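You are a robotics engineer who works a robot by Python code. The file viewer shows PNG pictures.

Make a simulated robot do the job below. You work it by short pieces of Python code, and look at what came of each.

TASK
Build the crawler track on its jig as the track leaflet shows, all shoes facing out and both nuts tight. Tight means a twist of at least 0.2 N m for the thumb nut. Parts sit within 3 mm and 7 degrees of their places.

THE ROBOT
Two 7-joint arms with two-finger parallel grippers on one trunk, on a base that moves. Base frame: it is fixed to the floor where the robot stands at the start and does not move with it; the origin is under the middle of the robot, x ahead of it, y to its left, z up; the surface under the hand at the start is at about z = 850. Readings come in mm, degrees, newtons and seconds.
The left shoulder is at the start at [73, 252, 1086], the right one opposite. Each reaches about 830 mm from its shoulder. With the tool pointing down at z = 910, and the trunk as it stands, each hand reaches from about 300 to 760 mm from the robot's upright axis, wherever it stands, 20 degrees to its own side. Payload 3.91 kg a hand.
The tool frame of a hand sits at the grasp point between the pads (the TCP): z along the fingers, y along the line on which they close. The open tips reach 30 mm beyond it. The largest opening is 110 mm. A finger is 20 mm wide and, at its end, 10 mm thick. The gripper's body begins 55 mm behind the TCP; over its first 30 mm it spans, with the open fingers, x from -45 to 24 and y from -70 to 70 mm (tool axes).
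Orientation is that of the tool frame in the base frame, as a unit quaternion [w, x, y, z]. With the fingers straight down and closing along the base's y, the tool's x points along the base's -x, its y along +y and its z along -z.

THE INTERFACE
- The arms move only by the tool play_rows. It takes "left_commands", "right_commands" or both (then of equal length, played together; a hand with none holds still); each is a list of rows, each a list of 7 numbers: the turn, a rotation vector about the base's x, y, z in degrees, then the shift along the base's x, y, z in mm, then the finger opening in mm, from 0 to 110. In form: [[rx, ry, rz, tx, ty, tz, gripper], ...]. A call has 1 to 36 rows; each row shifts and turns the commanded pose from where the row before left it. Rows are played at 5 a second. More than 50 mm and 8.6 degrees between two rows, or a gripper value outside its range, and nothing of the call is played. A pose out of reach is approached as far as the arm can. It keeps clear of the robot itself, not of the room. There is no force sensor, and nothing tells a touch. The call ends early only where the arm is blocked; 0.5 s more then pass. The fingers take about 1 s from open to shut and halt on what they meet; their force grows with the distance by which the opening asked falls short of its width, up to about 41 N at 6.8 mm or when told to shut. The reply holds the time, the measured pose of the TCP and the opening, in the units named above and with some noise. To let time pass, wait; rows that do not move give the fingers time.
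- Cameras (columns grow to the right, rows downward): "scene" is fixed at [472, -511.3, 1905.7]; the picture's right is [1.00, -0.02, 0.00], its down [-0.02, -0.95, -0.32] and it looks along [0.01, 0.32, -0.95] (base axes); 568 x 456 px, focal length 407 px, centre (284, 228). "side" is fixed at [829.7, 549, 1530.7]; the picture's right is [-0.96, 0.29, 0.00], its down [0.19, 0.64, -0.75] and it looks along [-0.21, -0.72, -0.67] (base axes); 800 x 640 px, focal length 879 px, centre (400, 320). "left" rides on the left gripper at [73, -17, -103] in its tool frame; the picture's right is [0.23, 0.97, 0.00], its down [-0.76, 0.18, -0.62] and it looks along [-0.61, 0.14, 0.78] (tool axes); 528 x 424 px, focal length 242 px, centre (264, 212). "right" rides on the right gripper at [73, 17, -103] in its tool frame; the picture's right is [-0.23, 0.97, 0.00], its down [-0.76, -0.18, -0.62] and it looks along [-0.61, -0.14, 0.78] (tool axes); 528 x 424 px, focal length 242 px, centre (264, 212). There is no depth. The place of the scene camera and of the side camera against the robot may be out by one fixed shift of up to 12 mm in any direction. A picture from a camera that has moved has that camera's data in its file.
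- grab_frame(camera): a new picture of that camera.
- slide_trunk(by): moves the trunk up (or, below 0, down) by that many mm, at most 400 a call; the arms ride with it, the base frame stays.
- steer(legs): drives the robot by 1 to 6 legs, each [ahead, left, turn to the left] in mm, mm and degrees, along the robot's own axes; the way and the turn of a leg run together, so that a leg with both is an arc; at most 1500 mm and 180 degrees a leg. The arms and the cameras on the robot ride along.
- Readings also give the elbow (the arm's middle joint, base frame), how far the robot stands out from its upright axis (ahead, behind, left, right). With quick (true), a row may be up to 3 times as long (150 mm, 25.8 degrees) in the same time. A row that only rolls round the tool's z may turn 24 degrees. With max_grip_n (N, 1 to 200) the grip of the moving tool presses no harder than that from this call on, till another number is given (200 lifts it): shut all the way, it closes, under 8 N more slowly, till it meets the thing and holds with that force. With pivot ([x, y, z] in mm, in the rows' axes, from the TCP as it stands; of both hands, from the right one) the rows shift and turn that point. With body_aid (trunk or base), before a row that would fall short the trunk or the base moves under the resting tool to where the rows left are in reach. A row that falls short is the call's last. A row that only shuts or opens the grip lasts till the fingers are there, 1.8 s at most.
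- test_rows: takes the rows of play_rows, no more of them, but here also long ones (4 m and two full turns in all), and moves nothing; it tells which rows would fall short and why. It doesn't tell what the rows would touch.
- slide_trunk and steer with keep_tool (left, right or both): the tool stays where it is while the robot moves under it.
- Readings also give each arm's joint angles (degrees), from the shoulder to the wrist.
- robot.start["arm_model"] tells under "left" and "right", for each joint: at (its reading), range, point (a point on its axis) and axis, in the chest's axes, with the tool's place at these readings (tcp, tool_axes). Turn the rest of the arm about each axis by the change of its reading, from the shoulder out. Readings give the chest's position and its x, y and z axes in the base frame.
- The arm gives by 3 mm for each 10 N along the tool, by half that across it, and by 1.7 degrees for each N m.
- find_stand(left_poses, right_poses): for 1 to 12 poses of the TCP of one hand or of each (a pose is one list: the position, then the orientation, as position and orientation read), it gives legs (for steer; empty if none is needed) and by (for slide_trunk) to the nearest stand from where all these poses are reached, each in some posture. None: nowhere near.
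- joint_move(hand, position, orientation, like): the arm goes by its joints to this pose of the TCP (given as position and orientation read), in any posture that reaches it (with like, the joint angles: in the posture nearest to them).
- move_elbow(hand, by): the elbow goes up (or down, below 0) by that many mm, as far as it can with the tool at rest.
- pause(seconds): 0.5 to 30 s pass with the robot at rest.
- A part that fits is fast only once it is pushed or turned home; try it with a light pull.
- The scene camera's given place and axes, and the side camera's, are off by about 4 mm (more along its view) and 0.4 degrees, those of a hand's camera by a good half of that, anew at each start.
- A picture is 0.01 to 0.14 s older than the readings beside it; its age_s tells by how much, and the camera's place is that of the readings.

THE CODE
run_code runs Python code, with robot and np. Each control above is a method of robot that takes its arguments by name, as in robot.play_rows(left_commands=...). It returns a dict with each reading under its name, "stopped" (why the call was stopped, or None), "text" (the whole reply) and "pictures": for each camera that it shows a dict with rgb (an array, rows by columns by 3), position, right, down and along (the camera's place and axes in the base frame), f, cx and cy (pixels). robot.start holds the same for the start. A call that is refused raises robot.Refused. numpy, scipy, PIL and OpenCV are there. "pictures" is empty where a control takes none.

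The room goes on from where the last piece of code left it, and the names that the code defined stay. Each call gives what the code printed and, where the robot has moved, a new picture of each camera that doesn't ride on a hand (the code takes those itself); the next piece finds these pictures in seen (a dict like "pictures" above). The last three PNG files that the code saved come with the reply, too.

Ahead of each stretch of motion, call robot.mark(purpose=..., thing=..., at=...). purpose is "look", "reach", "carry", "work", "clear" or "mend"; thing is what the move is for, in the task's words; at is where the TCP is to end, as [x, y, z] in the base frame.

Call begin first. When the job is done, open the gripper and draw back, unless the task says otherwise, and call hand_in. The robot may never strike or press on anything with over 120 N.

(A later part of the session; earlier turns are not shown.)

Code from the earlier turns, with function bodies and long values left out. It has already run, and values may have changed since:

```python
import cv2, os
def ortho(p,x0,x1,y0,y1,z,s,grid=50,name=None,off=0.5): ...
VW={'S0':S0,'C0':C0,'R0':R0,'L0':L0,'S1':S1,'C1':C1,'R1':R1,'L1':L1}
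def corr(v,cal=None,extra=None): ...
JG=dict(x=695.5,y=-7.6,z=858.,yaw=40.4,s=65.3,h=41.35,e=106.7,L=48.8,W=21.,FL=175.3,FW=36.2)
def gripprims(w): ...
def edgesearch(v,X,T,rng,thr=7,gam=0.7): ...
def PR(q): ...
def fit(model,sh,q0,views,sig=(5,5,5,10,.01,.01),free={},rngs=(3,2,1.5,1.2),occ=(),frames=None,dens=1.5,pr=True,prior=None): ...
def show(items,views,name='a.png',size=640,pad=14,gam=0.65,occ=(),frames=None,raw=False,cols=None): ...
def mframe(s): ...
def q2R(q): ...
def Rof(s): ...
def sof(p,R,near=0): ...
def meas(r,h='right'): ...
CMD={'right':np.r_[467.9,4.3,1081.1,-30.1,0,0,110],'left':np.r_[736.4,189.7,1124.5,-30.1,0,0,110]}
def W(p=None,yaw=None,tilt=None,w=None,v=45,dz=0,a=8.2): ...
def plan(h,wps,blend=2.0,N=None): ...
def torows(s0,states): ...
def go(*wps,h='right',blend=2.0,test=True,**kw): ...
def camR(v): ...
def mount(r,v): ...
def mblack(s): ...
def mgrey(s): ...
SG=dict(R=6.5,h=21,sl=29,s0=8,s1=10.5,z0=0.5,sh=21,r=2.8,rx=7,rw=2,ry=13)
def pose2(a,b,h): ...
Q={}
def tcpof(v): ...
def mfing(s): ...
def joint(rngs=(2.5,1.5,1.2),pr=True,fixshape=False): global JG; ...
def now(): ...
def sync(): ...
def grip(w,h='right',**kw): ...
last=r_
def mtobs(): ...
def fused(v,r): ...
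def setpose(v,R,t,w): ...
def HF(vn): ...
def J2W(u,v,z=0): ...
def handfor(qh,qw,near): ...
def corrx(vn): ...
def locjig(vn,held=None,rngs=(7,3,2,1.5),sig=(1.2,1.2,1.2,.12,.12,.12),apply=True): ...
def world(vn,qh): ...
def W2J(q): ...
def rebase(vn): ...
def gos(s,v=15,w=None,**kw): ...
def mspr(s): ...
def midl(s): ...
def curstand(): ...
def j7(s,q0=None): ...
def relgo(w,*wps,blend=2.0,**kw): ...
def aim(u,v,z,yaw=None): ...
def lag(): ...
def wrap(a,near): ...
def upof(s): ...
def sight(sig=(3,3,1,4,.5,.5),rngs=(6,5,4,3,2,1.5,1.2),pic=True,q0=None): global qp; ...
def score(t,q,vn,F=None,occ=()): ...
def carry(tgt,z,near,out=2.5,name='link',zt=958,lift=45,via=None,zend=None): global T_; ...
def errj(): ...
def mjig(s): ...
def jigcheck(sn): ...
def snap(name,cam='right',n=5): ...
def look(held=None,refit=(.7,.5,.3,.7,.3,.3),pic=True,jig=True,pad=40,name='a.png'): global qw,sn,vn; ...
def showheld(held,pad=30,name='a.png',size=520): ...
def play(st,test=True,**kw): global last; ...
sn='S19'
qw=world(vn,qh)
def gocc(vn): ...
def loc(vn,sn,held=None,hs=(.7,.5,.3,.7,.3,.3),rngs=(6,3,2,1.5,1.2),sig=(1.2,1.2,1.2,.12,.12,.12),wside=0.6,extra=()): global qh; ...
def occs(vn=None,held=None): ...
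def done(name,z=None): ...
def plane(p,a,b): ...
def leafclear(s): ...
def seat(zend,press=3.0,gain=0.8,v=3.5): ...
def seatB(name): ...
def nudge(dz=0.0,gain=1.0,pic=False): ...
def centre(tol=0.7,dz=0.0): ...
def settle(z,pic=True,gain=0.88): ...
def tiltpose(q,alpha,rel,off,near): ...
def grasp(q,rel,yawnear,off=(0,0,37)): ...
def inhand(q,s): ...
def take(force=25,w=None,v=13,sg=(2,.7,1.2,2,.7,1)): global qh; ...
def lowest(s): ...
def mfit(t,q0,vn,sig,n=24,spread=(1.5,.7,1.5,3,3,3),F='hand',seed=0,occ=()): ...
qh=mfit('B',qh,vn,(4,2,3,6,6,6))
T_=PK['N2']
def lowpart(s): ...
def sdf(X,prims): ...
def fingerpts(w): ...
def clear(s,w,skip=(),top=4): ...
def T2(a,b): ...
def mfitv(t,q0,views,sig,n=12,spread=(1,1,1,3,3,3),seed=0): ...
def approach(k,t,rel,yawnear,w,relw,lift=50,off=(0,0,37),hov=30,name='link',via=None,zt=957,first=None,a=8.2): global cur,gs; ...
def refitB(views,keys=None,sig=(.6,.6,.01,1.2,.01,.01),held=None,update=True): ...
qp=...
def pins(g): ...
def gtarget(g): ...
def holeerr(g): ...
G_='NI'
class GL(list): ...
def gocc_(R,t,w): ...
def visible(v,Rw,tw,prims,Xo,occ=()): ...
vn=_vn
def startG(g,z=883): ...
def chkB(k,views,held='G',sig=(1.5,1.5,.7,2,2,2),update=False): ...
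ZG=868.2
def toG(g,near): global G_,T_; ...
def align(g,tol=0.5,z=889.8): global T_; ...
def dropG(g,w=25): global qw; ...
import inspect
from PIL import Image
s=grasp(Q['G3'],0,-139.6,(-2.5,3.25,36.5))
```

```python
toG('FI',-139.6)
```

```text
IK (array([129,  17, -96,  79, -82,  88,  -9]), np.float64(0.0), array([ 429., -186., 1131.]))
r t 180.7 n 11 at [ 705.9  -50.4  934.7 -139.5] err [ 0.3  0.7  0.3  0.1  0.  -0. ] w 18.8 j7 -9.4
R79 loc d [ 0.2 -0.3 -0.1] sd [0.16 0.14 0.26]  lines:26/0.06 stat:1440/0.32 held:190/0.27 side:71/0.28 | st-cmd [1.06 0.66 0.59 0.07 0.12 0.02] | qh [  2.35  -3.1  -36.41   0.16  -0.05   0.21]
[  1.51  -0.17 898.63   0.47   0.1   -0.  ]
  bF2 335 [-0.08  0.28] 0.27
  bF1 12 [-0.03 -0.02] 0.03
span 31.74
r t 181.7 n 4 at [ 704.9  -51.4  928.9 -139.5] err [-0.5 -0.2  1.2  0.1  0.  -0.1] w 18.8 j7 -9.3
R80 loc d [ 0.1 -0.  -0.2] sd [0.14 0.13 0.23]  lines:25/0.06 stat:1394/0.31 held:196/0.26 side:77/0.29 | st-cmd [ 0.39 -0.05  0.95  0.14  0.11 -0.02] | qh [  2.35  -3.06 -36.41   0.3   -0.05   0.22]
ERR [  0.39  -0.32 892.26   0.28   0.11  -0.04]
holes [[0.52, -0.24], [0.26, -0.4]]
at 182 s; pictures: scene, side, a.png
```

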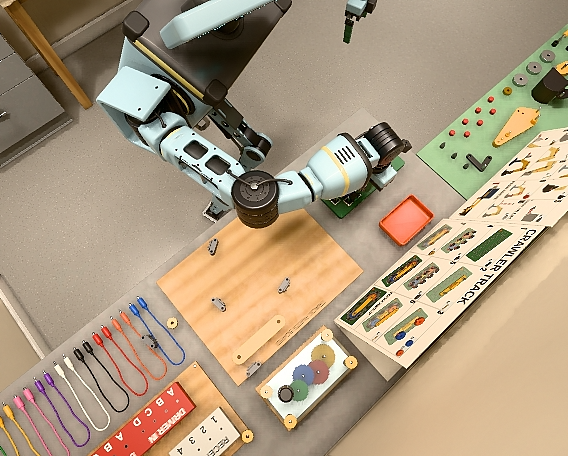

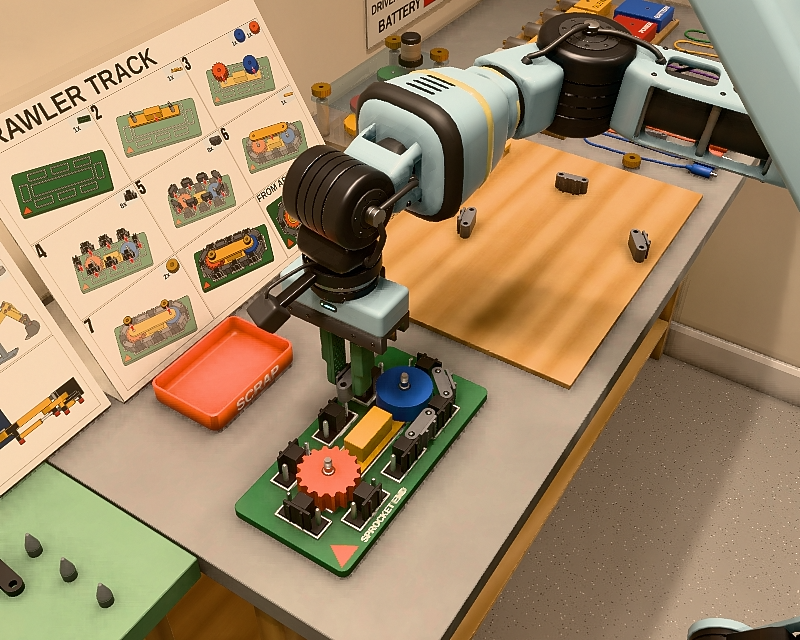

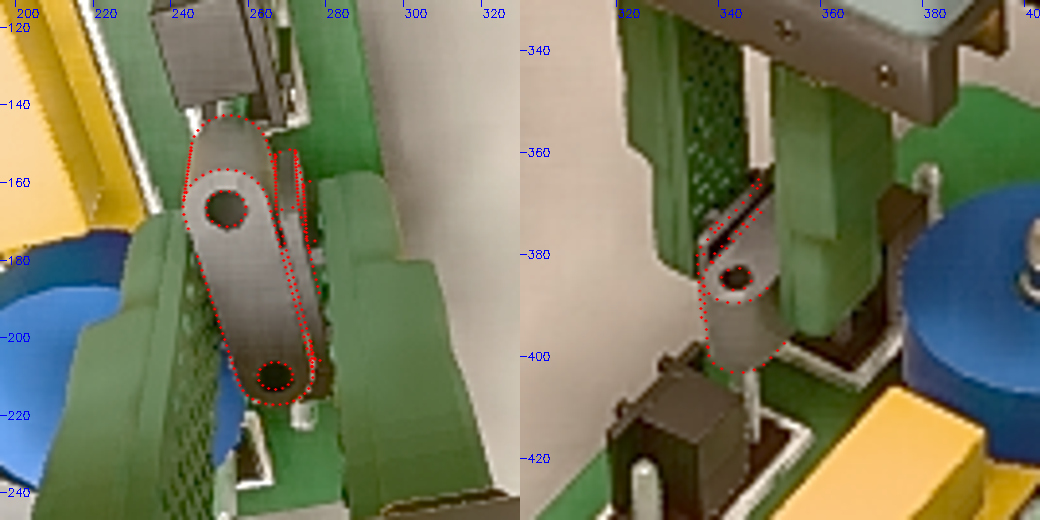

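```python
align(G_); startG(G_,883)
```

```text
holes [[0.52, -0.24], [0.26, -0.4]]
r t 182.9 n 5 at [ 705.6  -52.1  918.1 -139.5] err [ 0.1 -0.9 -1.3  0.1 -0.   0.1] w 18.8 j7 -9.3
R81 loc d [-0.   0.5  0.4] sd [0.14 0.12 0.25]  lines:21/0.07 stat:1324/0.32 held:188/0.25 side:64/0.27 | st-cmd [ 0.29 -0.5  -1.18  0.17  0.01  0.12] | qh [  2.51  -2.89 -35.87   0.59   0.18  -0.26]
ERR [ -0.13  -0.8  882.36   0.58  -0.36   0.3 ]
at 183 s; pictures: scene, side, a.png
```

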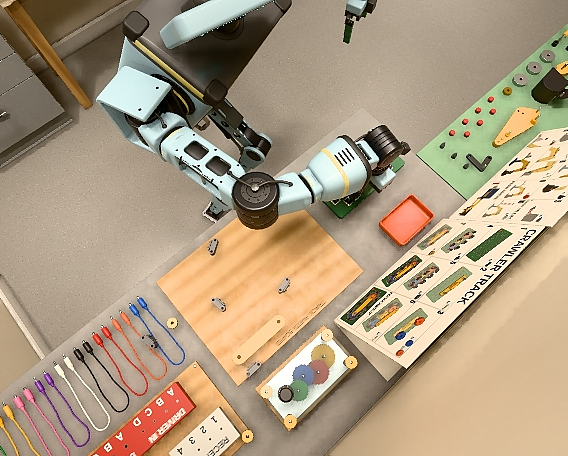

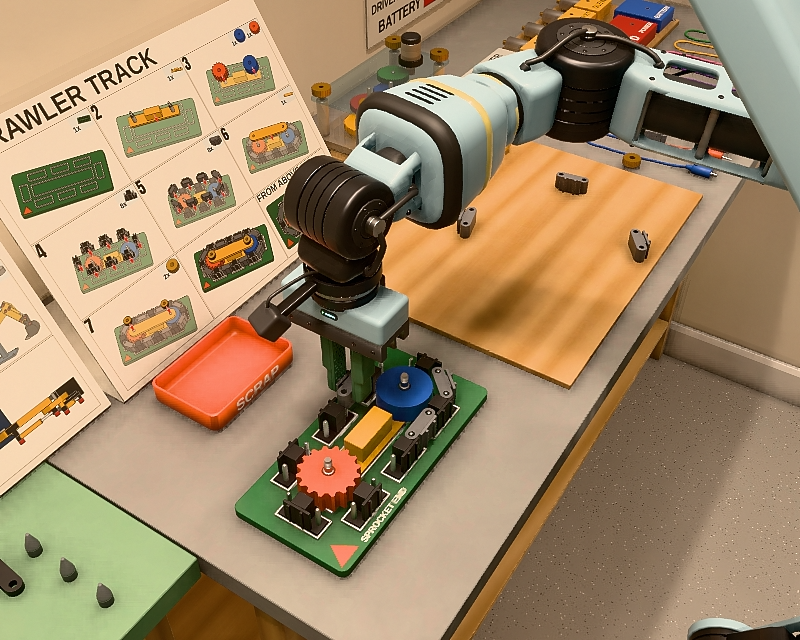

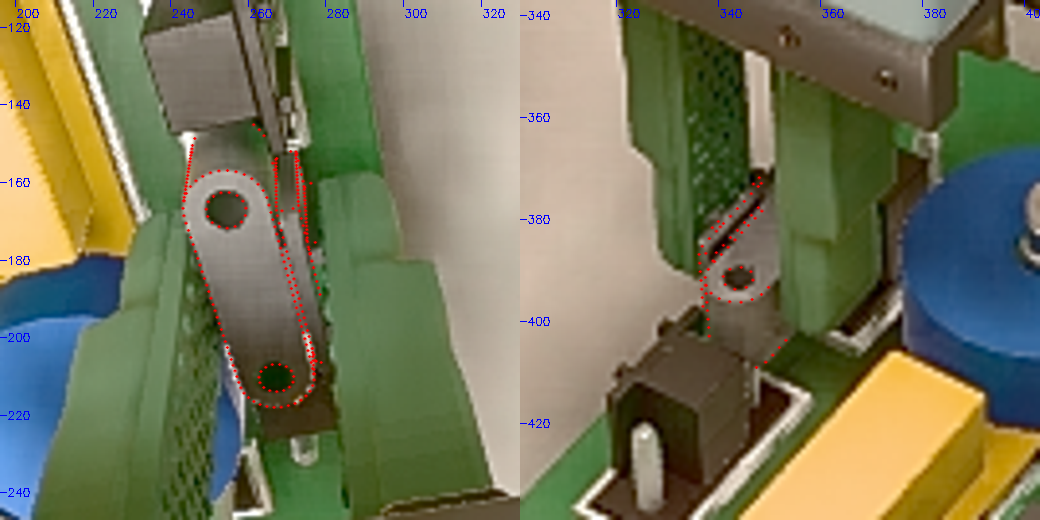

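```python
def homeG(g,press=2.0):
    robot.mark(purpose='work',thing='grey link',at=[float(x) for x in CMD['right'][:3]-[0,0,qw[2]-ZG]])
    rebase(vn); s=aim(*T_[:2],qw[2],T_[2]); s=CMD['right'][:6]+0.6*(s-CMD['right'][:6]); s[4:6]=CMD['right'][4:6]; d=qw[2]-ZG
    go(W(s[:3]-[0,0,d-3],s[3],s[4:6],v=5),W(s[:3]-[0,0,d+press],v=2.5),blend=1); look('G',refit=(.6,.4,1,.5,1,1),pad=30); print('ERR',errj().round(2)); print(clear(CMD['right'],25))
homeG(G_)
```

```text
r t 184.2 n 6 at [ 704.5  -52.   904.1 -140.1] err [-0.9 -0.6  2.  -0.3  0.1 -0.2] w 18.8 j7 -8.6
R82 loc d [ 0.  -0.4  0.2] sd [0.13 0.1  0.24]  lines:21/0.05 stat:1214/0.37 held:160/0.26 side:58/0.33 | st-cmd [-0.49 -0.33  2.09 -0.15  0.12 -0.14] | qh [  2.59  -2.88 -36.06   0.71   0.2   -0.15]
ERR [ -0.77  -0.29 868.1    0.19  -0.18   0.06]
[('I', 2.8), ('F', 4.2), ('bF2', 6.3), ('bF1', 6.9)]
at 184 s; pictures: scene, side, a.png
```

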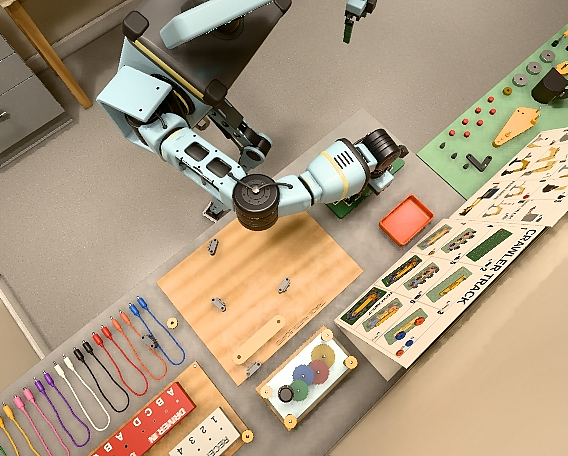

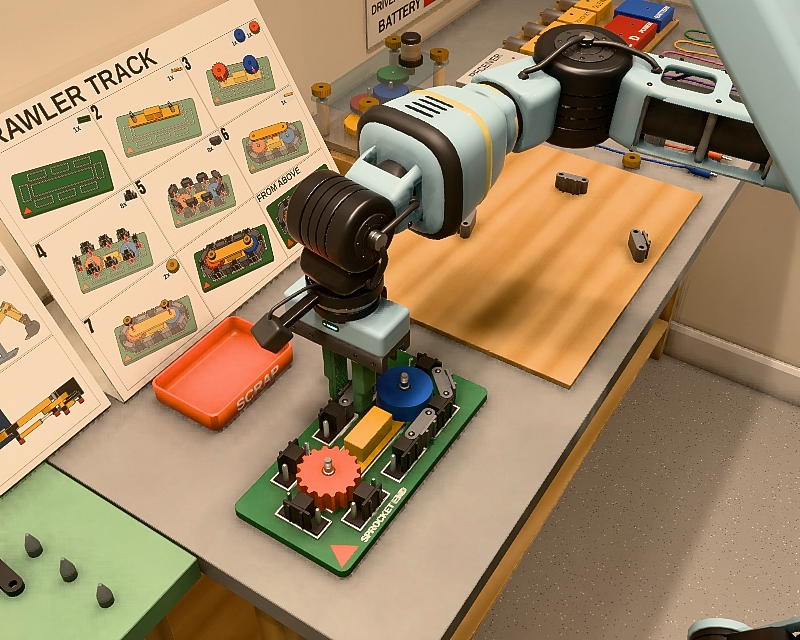

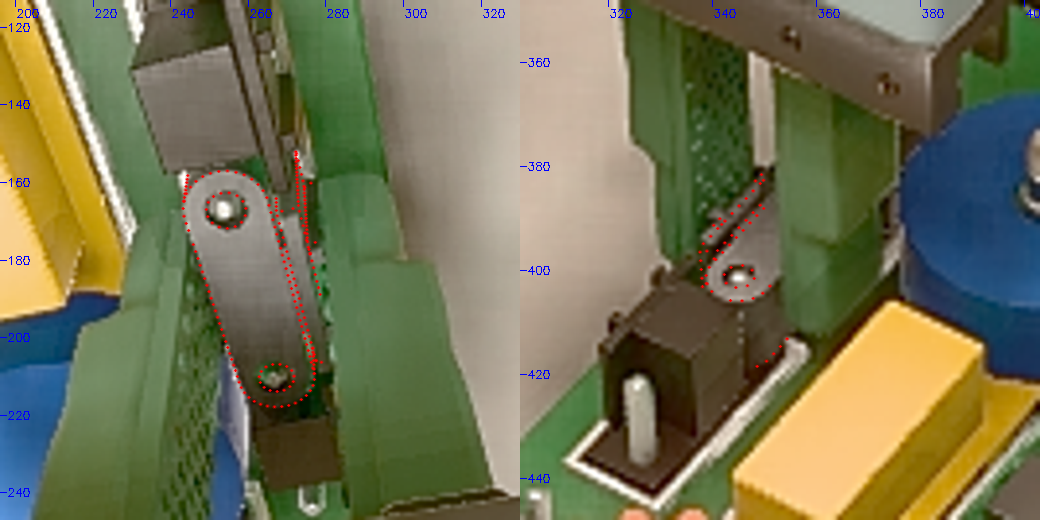

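```python
done('g'+G_,ZG)
approach('G4','G',0,-130,31,25,off=(2.7,3.25,36.5),name='grey link',hov=28,lift=45)
sight(); print(qp.round(1)); refitB([sn])
```

```text
IK (array([119,  66, -88,  98, -91,  90, -54]), np.float64(0.0), array([ 176., -300., 1084.]))
r t 188.0 n 15 at [ 482.9 -320.5  921.5 -124.5] err [-0.8 -0.6 -1.5 -0.3 -0.3 -0. ] w 31.0 j7 -54.2
fit [ 481.91 -316.47  858.53 -124.04    0.03   -0.15] sd [0.23 0.24 0.64 0.36 0.41 0.39] {} n [289] med 0.25
  moved by [-0.6  -0.65  0.06  0.13  0.03 -0.15] score 0.43
[ 481.9 -316.5  858.5 -124.     0.    -0.2]
bS [-0.18 -0.05] 0.6 d [-0.01 -0.   -0.02] [220] [0.11 0.15 0.49]
bI [0.29 0.32] 0.1 d [0.09 0.12 0.09] [92] [0.2  0.24 0.82]
bF1 [-0.09 -0.35] -0.2 d [-0.38  0.04  0.01] [111] [0.19 0.22 0.75]
bF2 [-0.26 -0.48] 0.2 d [-0.29 -0.26 -0.18] [173] [0.13 0.18 0.6 ]
bF3 [-0.47 -0.18] -0.6 d [-0.01 -0.01  0.01] [160] [0.12 0.17 0.53]
bN3 [-0.04  0.18] -0.2 d [-0.01 -0.02 -0.02] [227] [0.12 0.16 0.56]
bN1 [-0.07  0.15] -0.4 d [ 0.07  0.14 -0.21] [170] [0.17 0.2  0.69]
bN2 [-0.37 -0.14] -0.1 d [ 0.01 -0.   -0.  ] [213] [0.14 0.17 0.58]
at 188 s; pictures: scene, side, a.png
```

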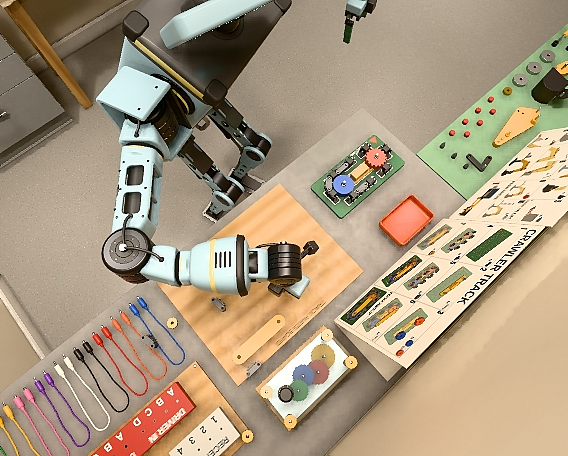

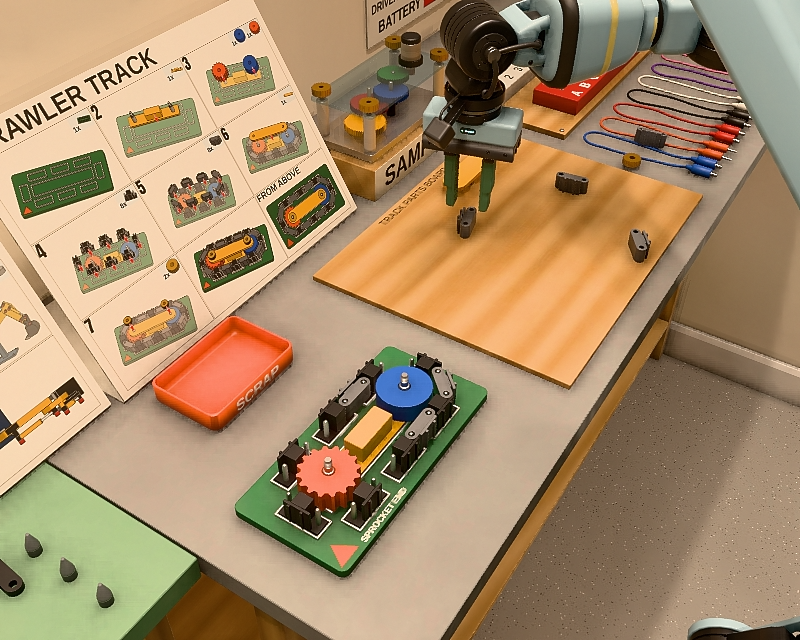

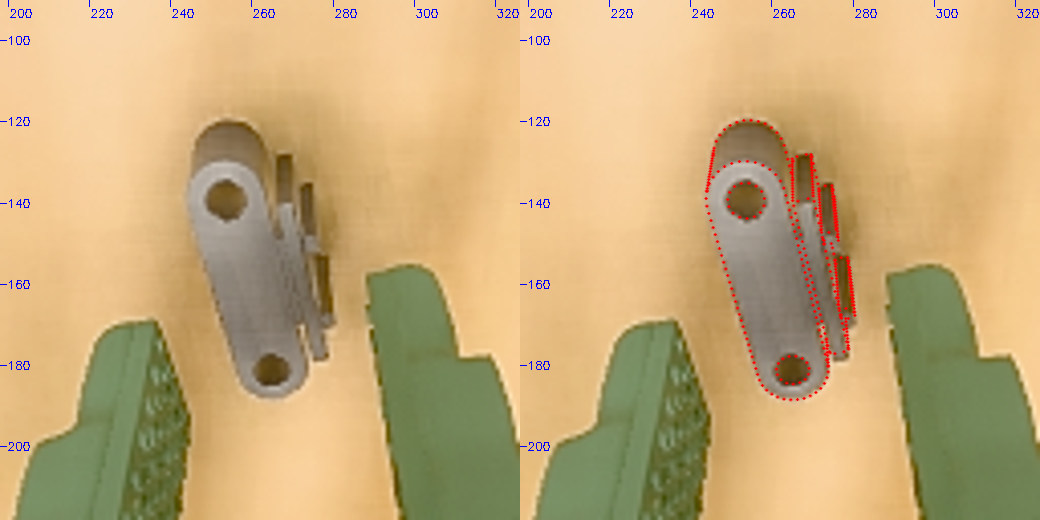

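```python
qp[4:6]=0; take(force=30,sg=(2,.5,1.2,1,1,1.5)); print(qh.round(2))
assert 17.5<last['right_opening']<20.5 if 'right_opening' in last else True
print([k for k in last.keys()])
```

```text
r t 189.3 n 5 at [ 483.4 -320.   896.2 -123.8] err [ 0.3  0.5  1.2  0.2  0.2 -0. ] w 31.0 j7 -54.8
r t 190.1 n 1 at [ 483.3 -319.9  896.1 -123.8] err [ 0.2  0.6  1.1  0.2  0.2 -0. ] w 19.1 j7 -54.8
fit [ -3.08  -2.96 -36.56  -0.35  -0.05  -0.24] sd [0.35 0.14 0.58 0.39 0.5  0.62] {} n [223] med 0.27
  score 0.39 d [-0.38  0.29 -0.06 -0.35 -0.05 -0.24]
[ -3.08  -2.96 -36.56  -0.35  -0.05  -0.24]
['stopped', 'text', 't', 'left_position', 'left_orientation', 'left_width', 'left_joint angles', 'left_elbow', 'right_position', 'right_orientation', 'right_width', 'right_joint angles', 'right_elbow', "right joints allow a turn about the tool's z of", 'trunk travel left (down, up)', 'robot x, y, heading', 'stands out', 'chest position', 'chest axes', 'pictures']
at 190 s; pictures: scene, side, h.png
```

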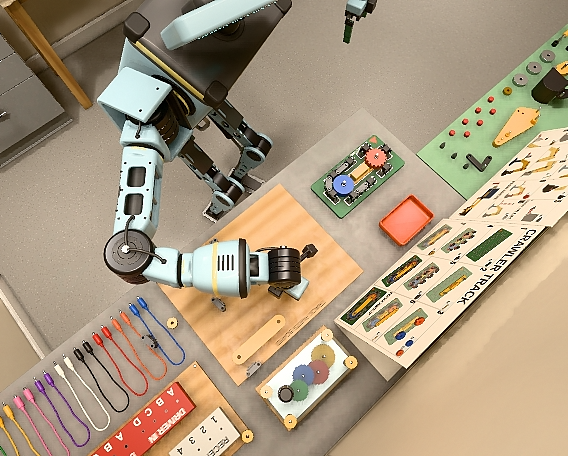

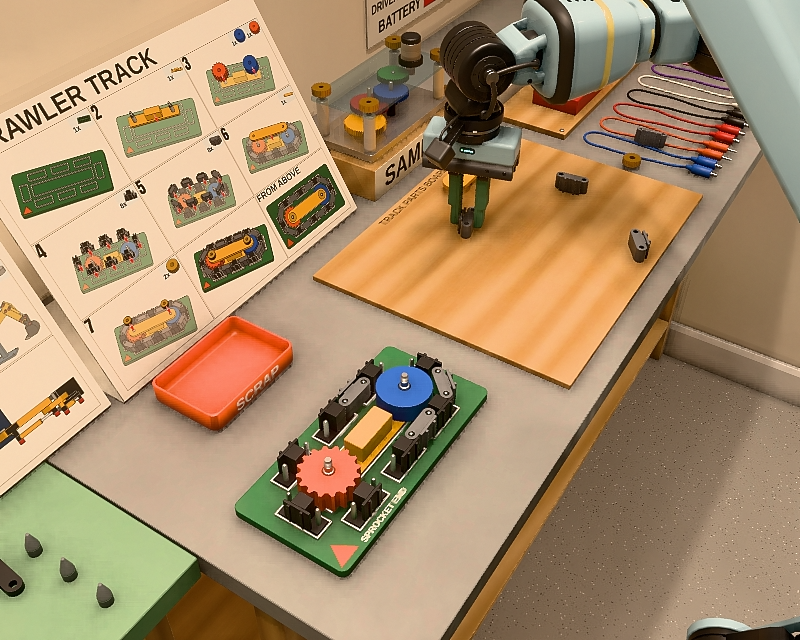

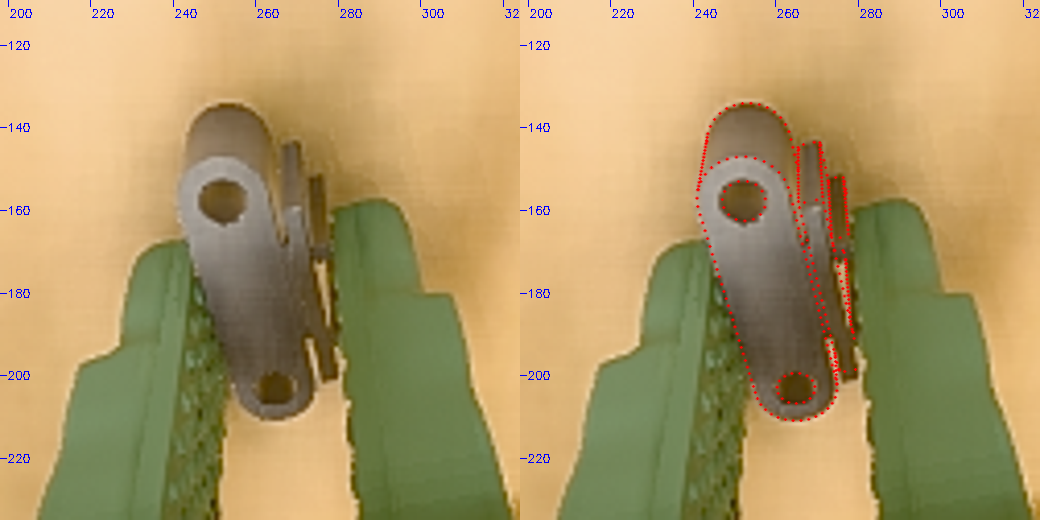

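```python
toG('FS',-139.6)
```

```text
IK (array([128,   6, -96,  66, -81,  88, -12]), np.float64(0.0), array([ 465., -137., 1127.]))
r t 193.6 n 16 at [ 751.3  -13.5  935.4 -138.5] err [ 2.1  0.1  0.9  0.   0.3 -0.2] w 18.8 j7 -13.0
R85 loc d [-0.4  0.2  0.2] sd [0.14 0.14 0.26]  lines:24/0.03 stat:1348/0.33 held:233/0.27 side:84/0.30 | st-cmd [ 1.49 -0.12  1.17  0.08  0.32 -0.26] | qh [ -3.07  -2.91 -36.48   0.12   0.03  -0.22]
[  1.3   -1.06 899.27   0.55   0.27  -0.32]
  bF3 344 [-0.06  0.12] 0.15
  bF2 15 [-0.02  0.03] -0.02
span 31.73
r t 194.8 n 4 at [ 747.8  -12.1  928.5 -139. ] err [-1.4  1.4  0.7 -0.1 -0.3  0.1] w 18.8 j7 -12.1
R86 loc d [ 1.3 -0.2 -0.6] sd [0.13 0.13 0.23]  lines:23/0.04 stat:1312/0.33 held:228/0.26 side:82/0.25 | st-cmd [-0.22  0.75  0.26 -0.09 -0.24  0.15] | qh [ -3.08  -2.89 -36.48   0.22   0.06  -0.23]
ERR [  0.22   0.57 891.54   0.01  -0.27   0.13]
holes [[0.35, 0.58], [0.08, 0.57]]
at 195 s; pictures: scene, side, a.png
```

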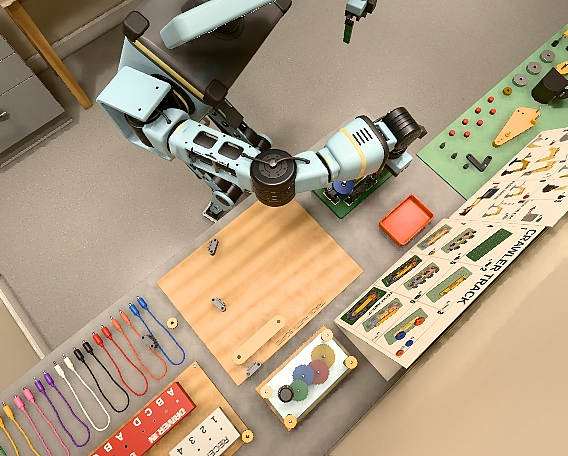

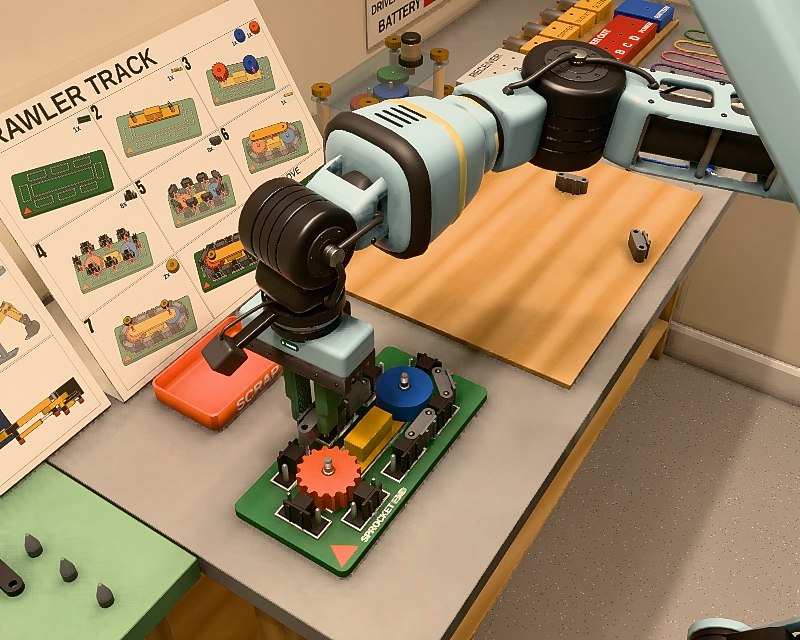

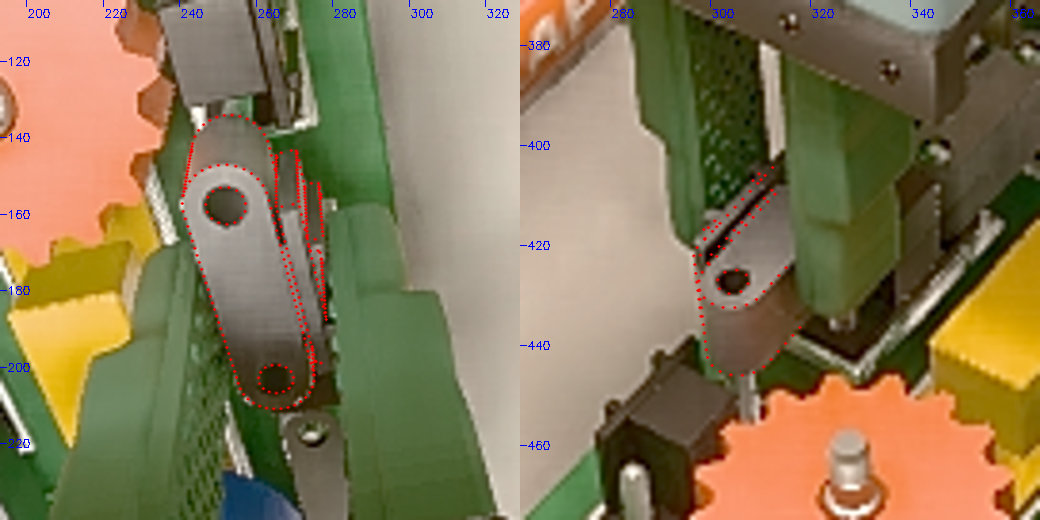

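```python
align(G_,tol=0.6); startG(G_,883)
```

```text
holes [[0.35, 0.58], [0.08, 0.57]]
r t 196.1 n 5 at [ 748.3  -11.4  918.9 -139. ] err [-0.8  1.8 -0.6 -0.  -0.  -0. ] w 18.8 j7 -11.9
R87 loc d [-0.  -0.6  0.9] sd [0.13 0.12 0.25]  lines:22/0.03 stat:1256/0.37 held:217/0.27 side:81/0.39 | st-cmd [-0.63  0.22  0.21  0.04  0.   -0.04] | qh [ -3.07  -2.73 -36.37   0.28   0.63  -0.34]
ERR [ -0.35   0.59 883.31   0.11  -0.77  -0.19]
at 196 s; pictures: scene, side, a.png
```

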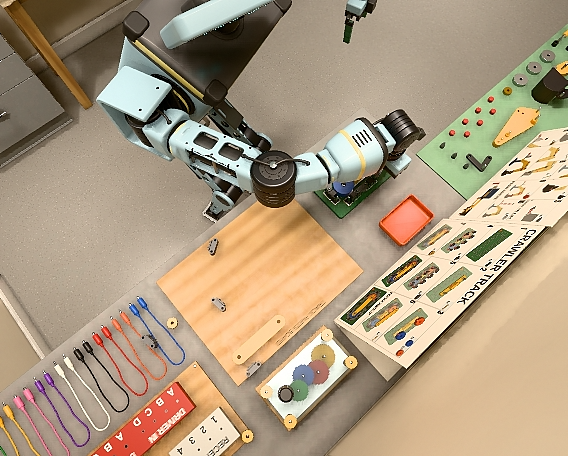

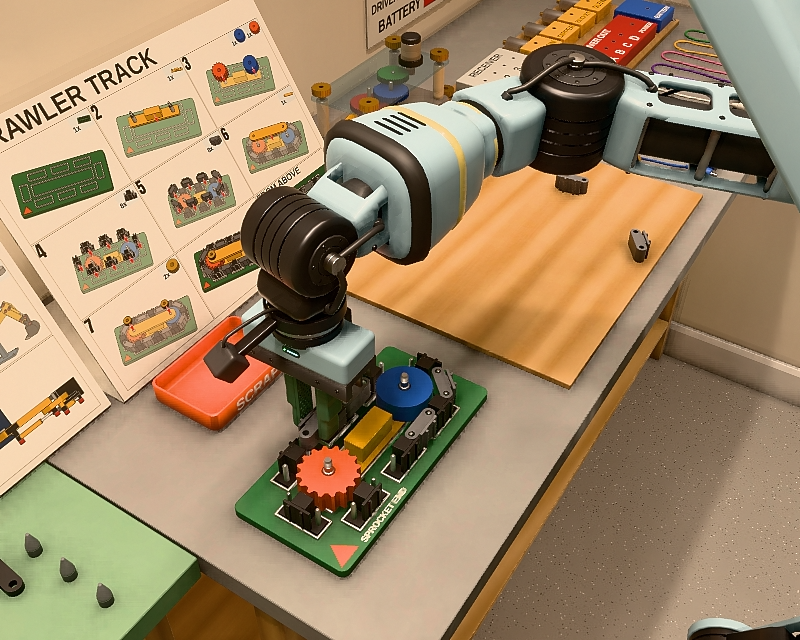

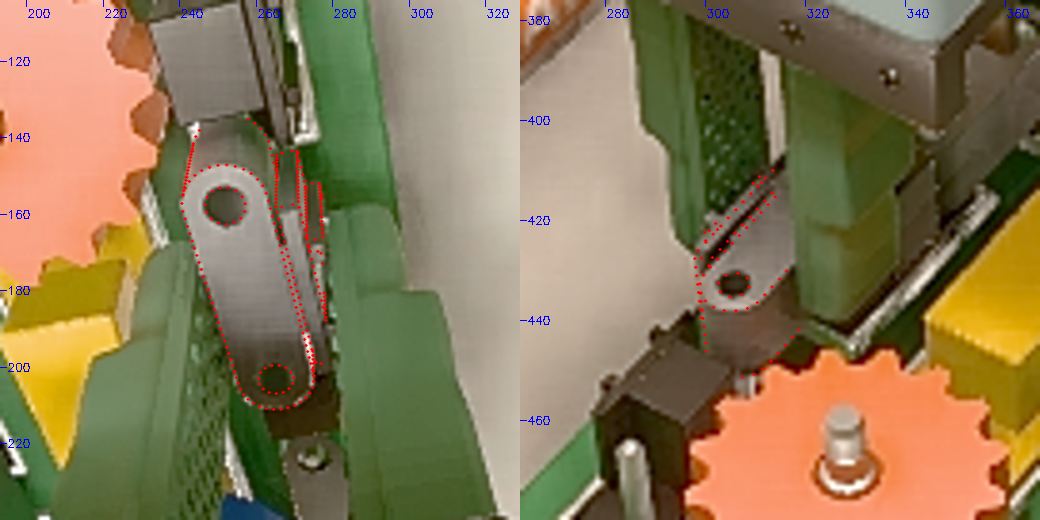

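```python
homeG(G_)
```

```text
r t 197.4 n 6 at [ 747.8  -14.1  904.7 -139. ] err [-1.1 -0.7  2.2 -0.   0.  -0.1] w 18.8 j7 -12.0
R88 loc d [0.7 0.4 0.1] sd [0.11 0.1  0.23]  lines:21/0.04 stat:1134/0.40 held:195/0.22 side:64/0.37 | st-cmd [-0.41  0.06  2.21  0.07  0.07 -0.1 ] | qh [ -2.84  -2.72 -36.46   0.2    0.84  -0.37]
ERR [ -0.7    0.27 868.29   0.02  -0.89  -0.41]
[('S', 1.8), ('F', 4.1), ('bF2', 6.6), ('bF3', 7.8)]
at 197 s; pictures: scene, side, a.png
```

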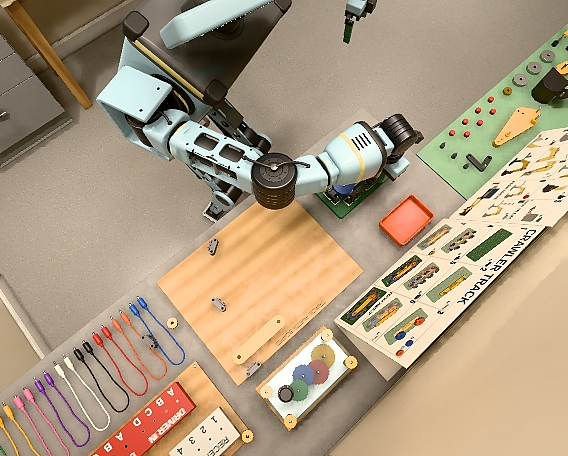

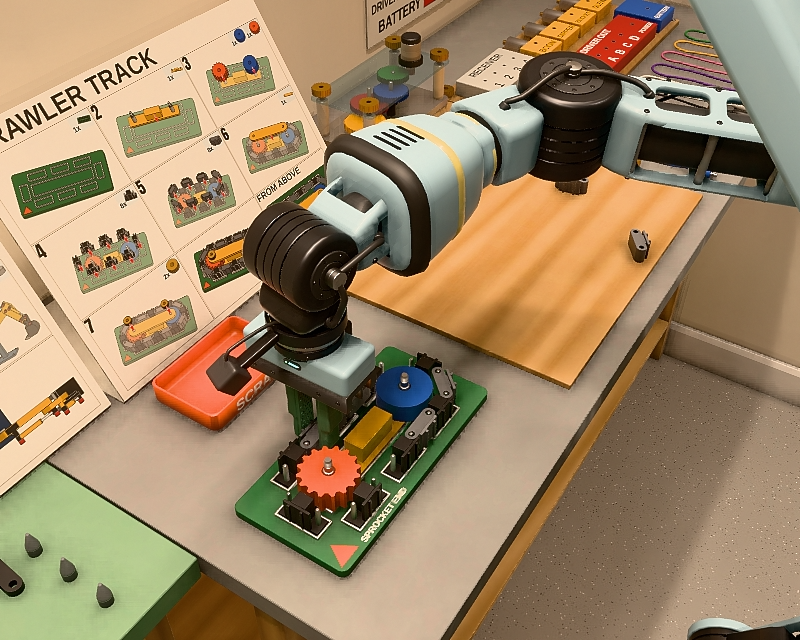

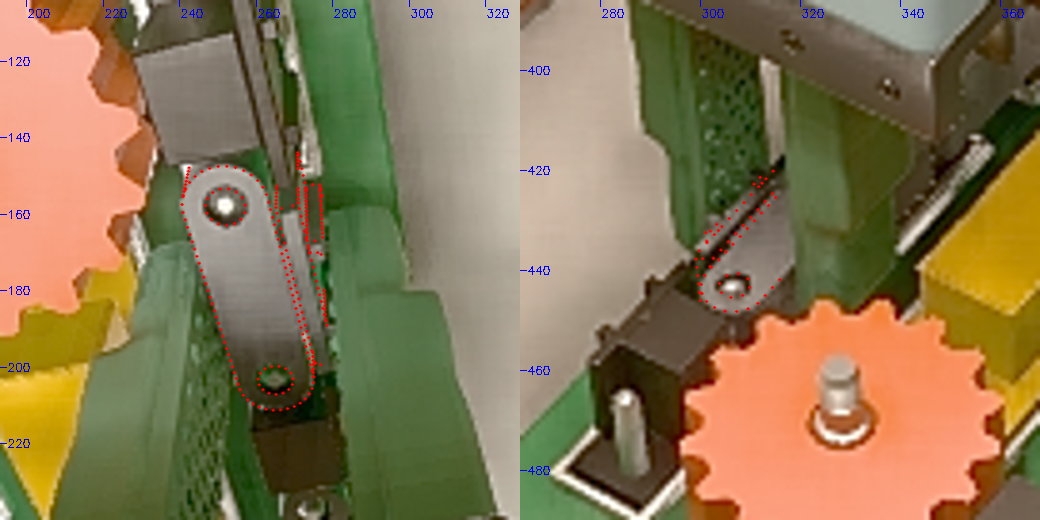

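```python
done('g'+G_,ZG)
cur={}
for k,g,rel,yn in(('G7','IF',180,-105),('G7','IF',0,-285),('G6','SN',0,-42),('G6','SN',180,-222),('G8','SF',0,-38),('G5','NS',-90,-47),('G6','SF',0,-42),('G8','SN',0,-38)):
    (u,v,y),sp=gtarget(g); q=np.r_[J2W(u,v,880.5),JG['yaw']+y,0,0]
    off=(0,3.25,40.2)
    p=grasp(Q[k],rel,yn,off); s=grasp(q,rel,p[3],off)
    print(k,g,rel,'pick',p.round(1),j7(p)[0],j7(p)[1],'place',s.round(1),j7(s)[0],sp.round(1),clear(s,25,top=3))
```

```text
G7 IF 180 pick [ 295.2 -208.5  898.8 -105.     0.     0. ] [ 99 101 -70 142 -89  86 -64] 0.0 place [648.3 -83.2 920.7  -5.9   0.    0. ] [ 127   28  -94   94  -85   88 -139] 32.2 [('I', 1.9), ('bF1', 7.2), ('bI', 7.7)]
G7 IF 0 pick [ 295.2 -208.5  898.8 -285.     0.     0. ] [101 101 -72 142 -89  86 116] 0.0 place [ 648.3  -83.2  920.7 -185.9    0.     0. ] [128  28 -96  94 -84  87  41] 32.2 [('I', 1.9), ('bF1', 7.2), ('bI', 7.7)]
G6 SN 0 pick [ 317.9 -360.5  898.4  -42.2    0.     0. ] [ 104   93  -74  110  -89   89 -151] 0.0 place [752.4  83.  920.7  -5.3   0.    0. ] [ 126   -4  -94   64  -83   88 -137] 31.9 [('S', 1.7), ('bN3', 7.2), ('bS', 7.5)]
G6 SN 180 pick [ 317.9 -360.5  898.4 -222.2    0.     0. ] [104  93 -74 110 -89  89  29] 0.0 place [ 752.4   83.   920.7 -185.3    0.     0. ] [127  -4 -96  64 -82  87  43] 31.9 [('S', 1.7), ('bN3', 7.2), ('bS', 7.5)]
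G8 SF 0 pick [ 141.8 -454.3  891.2  -38.5   11.6  -12.1] [ 135  107 -101   79  -78   95 -172] 90.5 place [790.8  37.7 920.7 -95.1   0.    0. ] [125  -8 -95  47 -83  89 -60] 32.5 [('S', 1.7), ('bS', 7.4), ('bF3', 7.6)]
G5 NS -90 pick [ 404.7 -516.2  898.6  -47.5   -0.    -0. ] [ 120   64  -89   56  -91   91 -171] 0.0 place [697.5  52.4 920.7 -48.9   0.    0. ] [128   8 -96  84 -82  86 -86] 32.3 [('bN3', 1.2), ('bN2', 1.2), ('S', 4.4)]
G6 SF 0 pick [ 317.9 -360.5  898.4  -42.2    0.     0. ] [ 104   93  -74  110  -89   89 -151] 0.0 place [790.8  37.7 920.7 -95.1   0.    0. ] [125  -8 -95  47 -83  89 -60] 32.5 [('S', 1.7), ('bS', 7.4), ('bF3', 7.6)]
G8 SN 0 pick [ 141.8 -454.3  891.2  -38.5   11.6  -12.1] [ 135  107 -101   79  -78   95 -172] 90.5 place [752.4  83.  920.7  -5.3   0.    0. ] [ 126   -4  -94   64  -83   88 -137] 31.9 [('S', 1.7), ('bN3', 7.2), ('bS', 7.5)]
at 197 s; pictures: none, as the robot has not moved
```

```python
p=grasp(Q['G8'],180,-218,(0,3.25,40.2)); print(p.round(1),j7(p))
for w in(31,19):
    X=np.array([[x,s*(w/2+y),29.5] for s in(-1,1) for y in(0,10) for x in(-10,10)])@Rof(p).T+p[:3]; print(X.round(1))
print(last['stands out'],last['trunk travel left (down, up)'])
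```

```text
[ 141.8 -454.3  891.2 -218.5   11.6  -12.1] (array([ 92, 107, -76,  79, -63,  83, -22]), np.float64(0.0), array([ -33., -220., 1127.]))
[[ 149.4 -430.4  867. ]
 [ 164.9 -443.   867.8]
 [ 155.3 -422.9  869.9]
 [ 170.9 -435.4  870.6]
 [ 131.  -453.8  858.1]
 [ 146.6 -466.3  858.9]
 [ 125.1 -461.3  855.2]
 [ 140.6 -473.9  856. ]]
[[ 145.8 -435.   865.3]
 [ 161.4 -447.5  866.1]
 [ 151.7 -427.4  868.1]
 [ 167.3 -440.   868.9]
 [ 134.6 -449.3  859.8]
 [ 150.1 -461.8  860.6]
 [ 128.6 -456.8  857. ]
 [ 144.2 -469.3  857.7]]
[653.0, 306.0, 653.0, 328.0] [-351.0, 164.0]
at 197 s; pictures: none, as the robot has not moved
```

```python
ims=[]
for n in('Sx','Cx'):
    v=corr(VW[n]); im=ortho(v,90,220,-515,-385,853,5,grid=50)
    X=np.array([[x,s*(31/2+y),29.5] for s in(-1,1) for x,y in((-10,0),(10,0),(10,10),(-10,10))])@Rof(p).T+p[:3]
    for Y in(X[:4],X[4:]): cv2.polylines(im,[np.c_[(Y[:,0]-90)*5,(-385-Y[:,1])*5].astype(np.int32)],True,(0,255,0),1)
    ims.append(im)
Image.fromarray(np.hstack(ims)).save('a.png')
show([(mgrey,SG,Q['G8'])],['Sx','Cx'],'b.png',raw=True,pad=16,size=480,cols=2)
```

```text
at 197 s; pictures: a.png, b.png
```

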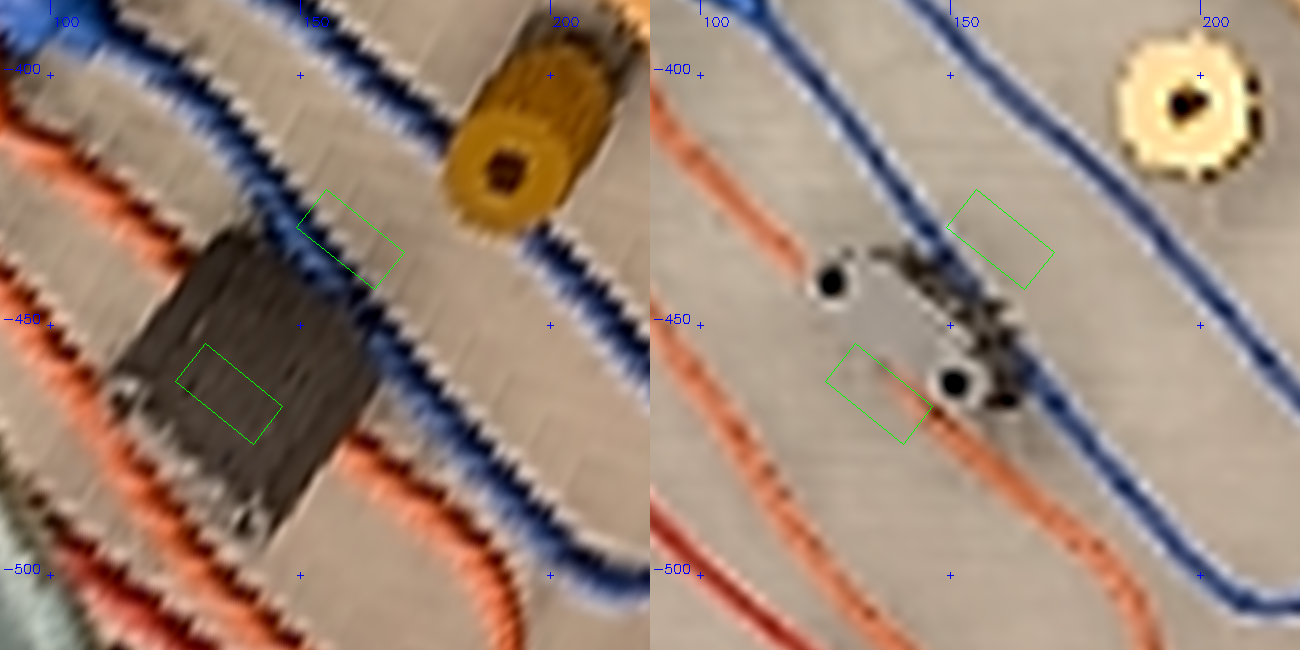

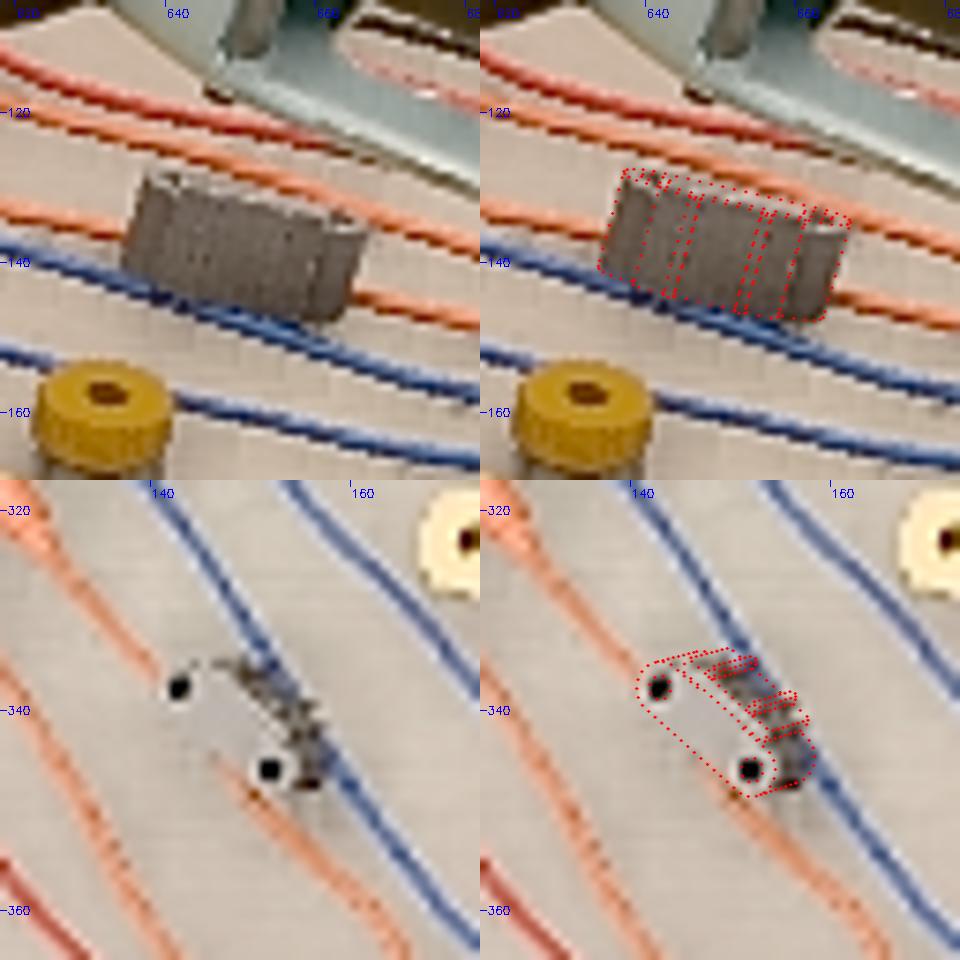

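```python
approach('G8','G',180,-218,30,24,off=(0,3.25,40.4),name='grey link',hov=28,lift=45,a=7)
sight(sig=(3,3,1.5,4,2,2)); print(qp.round(1)); refitB([sn])
```

```text
IK (array([ 92, 107, -76,  79, -63,  83, -22]), np.float64(0.0), array([ -33., -220., 1127.]))
r t 203.2 n 25 at [ 133.7 -461.1  915.4 -218.4] err [-2.2 -1.2 -2.8  0.2  0.2  0.2] w 30.2 j7 -19.0
fit [ 148.66 -446.01  852.49  -38.61   11.66  -11.86] sd [0.37 0.82 0.91 0.47 1.33 1.09] {} n [193] med 0.32
  moved by [ 0.37  2.69  0.72 -0.08  0.06  0.29] score 0.38
[ 148.7 -446.   852.5  -38.6   11.7  -11.9]
bS [-0.19 -0.05] 0.6 d [-0.   -0.   -0.01] [221] [0.11 0.15 0.49]
bI [0.32 0.35] 0.2 d [0.03 0.03 0.03] [92] [0.2  0.24 0.81]
bF1 [-0.19 -0.34] -0.2 d [-0.1   0.01 -0.01] [111] [0.19 0.22 0.74]
bF2 [-0.53 -0.24] 0.1 d [-0.27  0.24 -0.1 ] [129] [0.19 0.2  0.77]
bF3 [-0.58  0.13] -0.3 d [-0.05  0.19  0.07] [149] [0.13 0.17 0.59]
bN3 [-0.04  0.19] -0.2 d [0.   0.01 0.02] [226] [0.12 0.16 0.56]
bN1 [-0.07  0.18] -0.5 d [ 0.    0.02 -0.12] [169] [0.17 0.2  0.69]
bN2 [-0.37 -0.15] -0.0 d [-0.   -0.01  0.03] [216] [0.14 0.17 0.58]
at 203 s; pictures: scene, side, a.png
```

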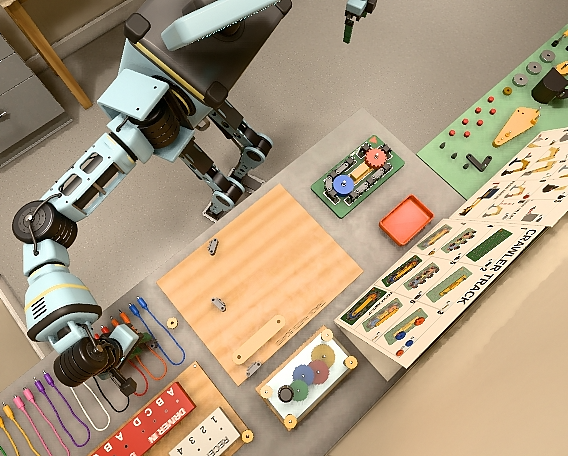

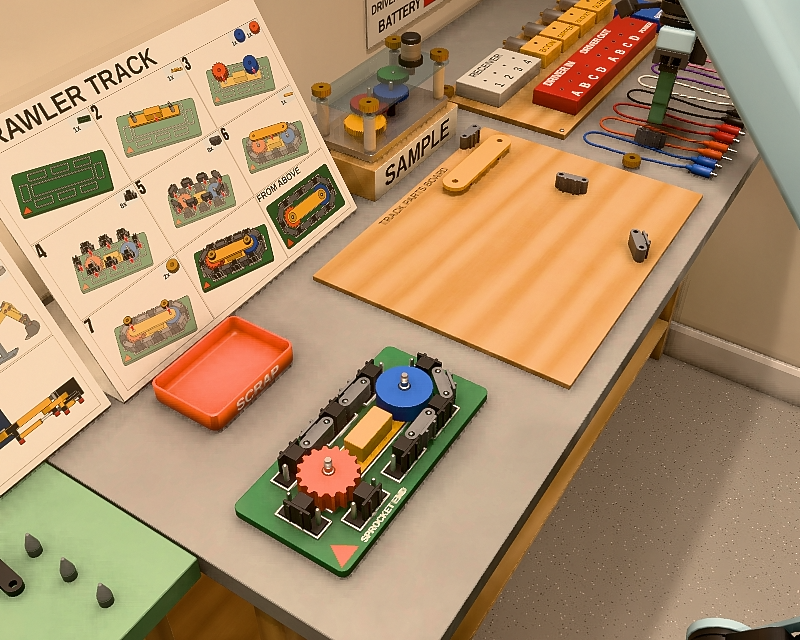

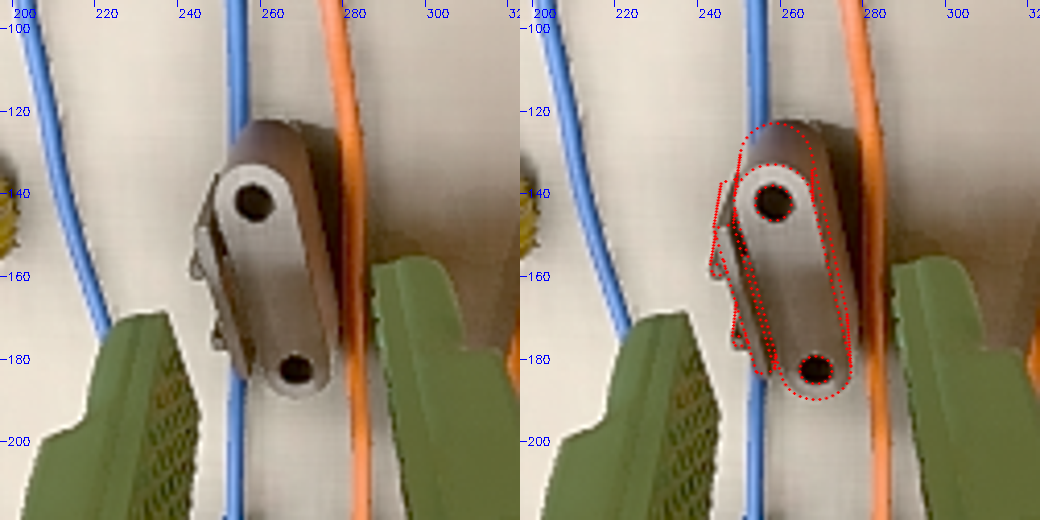

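```python
res=[]
R0,t0=PR(qp); top=t0+R0@[0,0,19.2]
for f in(0,0.3,0.5,0.7,1.0):
    q=qp.copy(); q[4:6]*=f; R,t=PR(q); q[:3]=top-R@[0,0,19.2]
    q,_=fit(mgrey,SG,q,[vn],sig=(3,3,1.5,4,3,3),rngs=(2,1.5,1.2,1.2),pr=False); sc=score('G',q,vn); res.append((sc,q)); print(f,round(sc,3),q.round(1))
res.sort(key=lambda a:-a[0]); show([(mgrey,SG,res[0][1])],[vn],raw=True,pad=14,size=640)
```

```text
0 0.345 [ 144.6 -450.4  851.6  -39.4   -1.2    0. ]
0.3 0.505 [ 147.2 -448.4  852.4  -39.1    5.3   -7. ]
0.5 0.507 [ 147.3 -448.5  852.5  -39.1    5.4   -7.2]
0.7 0.508 [ 147.3 -448.5  852.6  -39.1    5.6   -7.4]
1.0 0.373 [ 148.8 -445.6  852.6  -38.4   12.8  -12.4]
at 203 s; pictures: a.png
```

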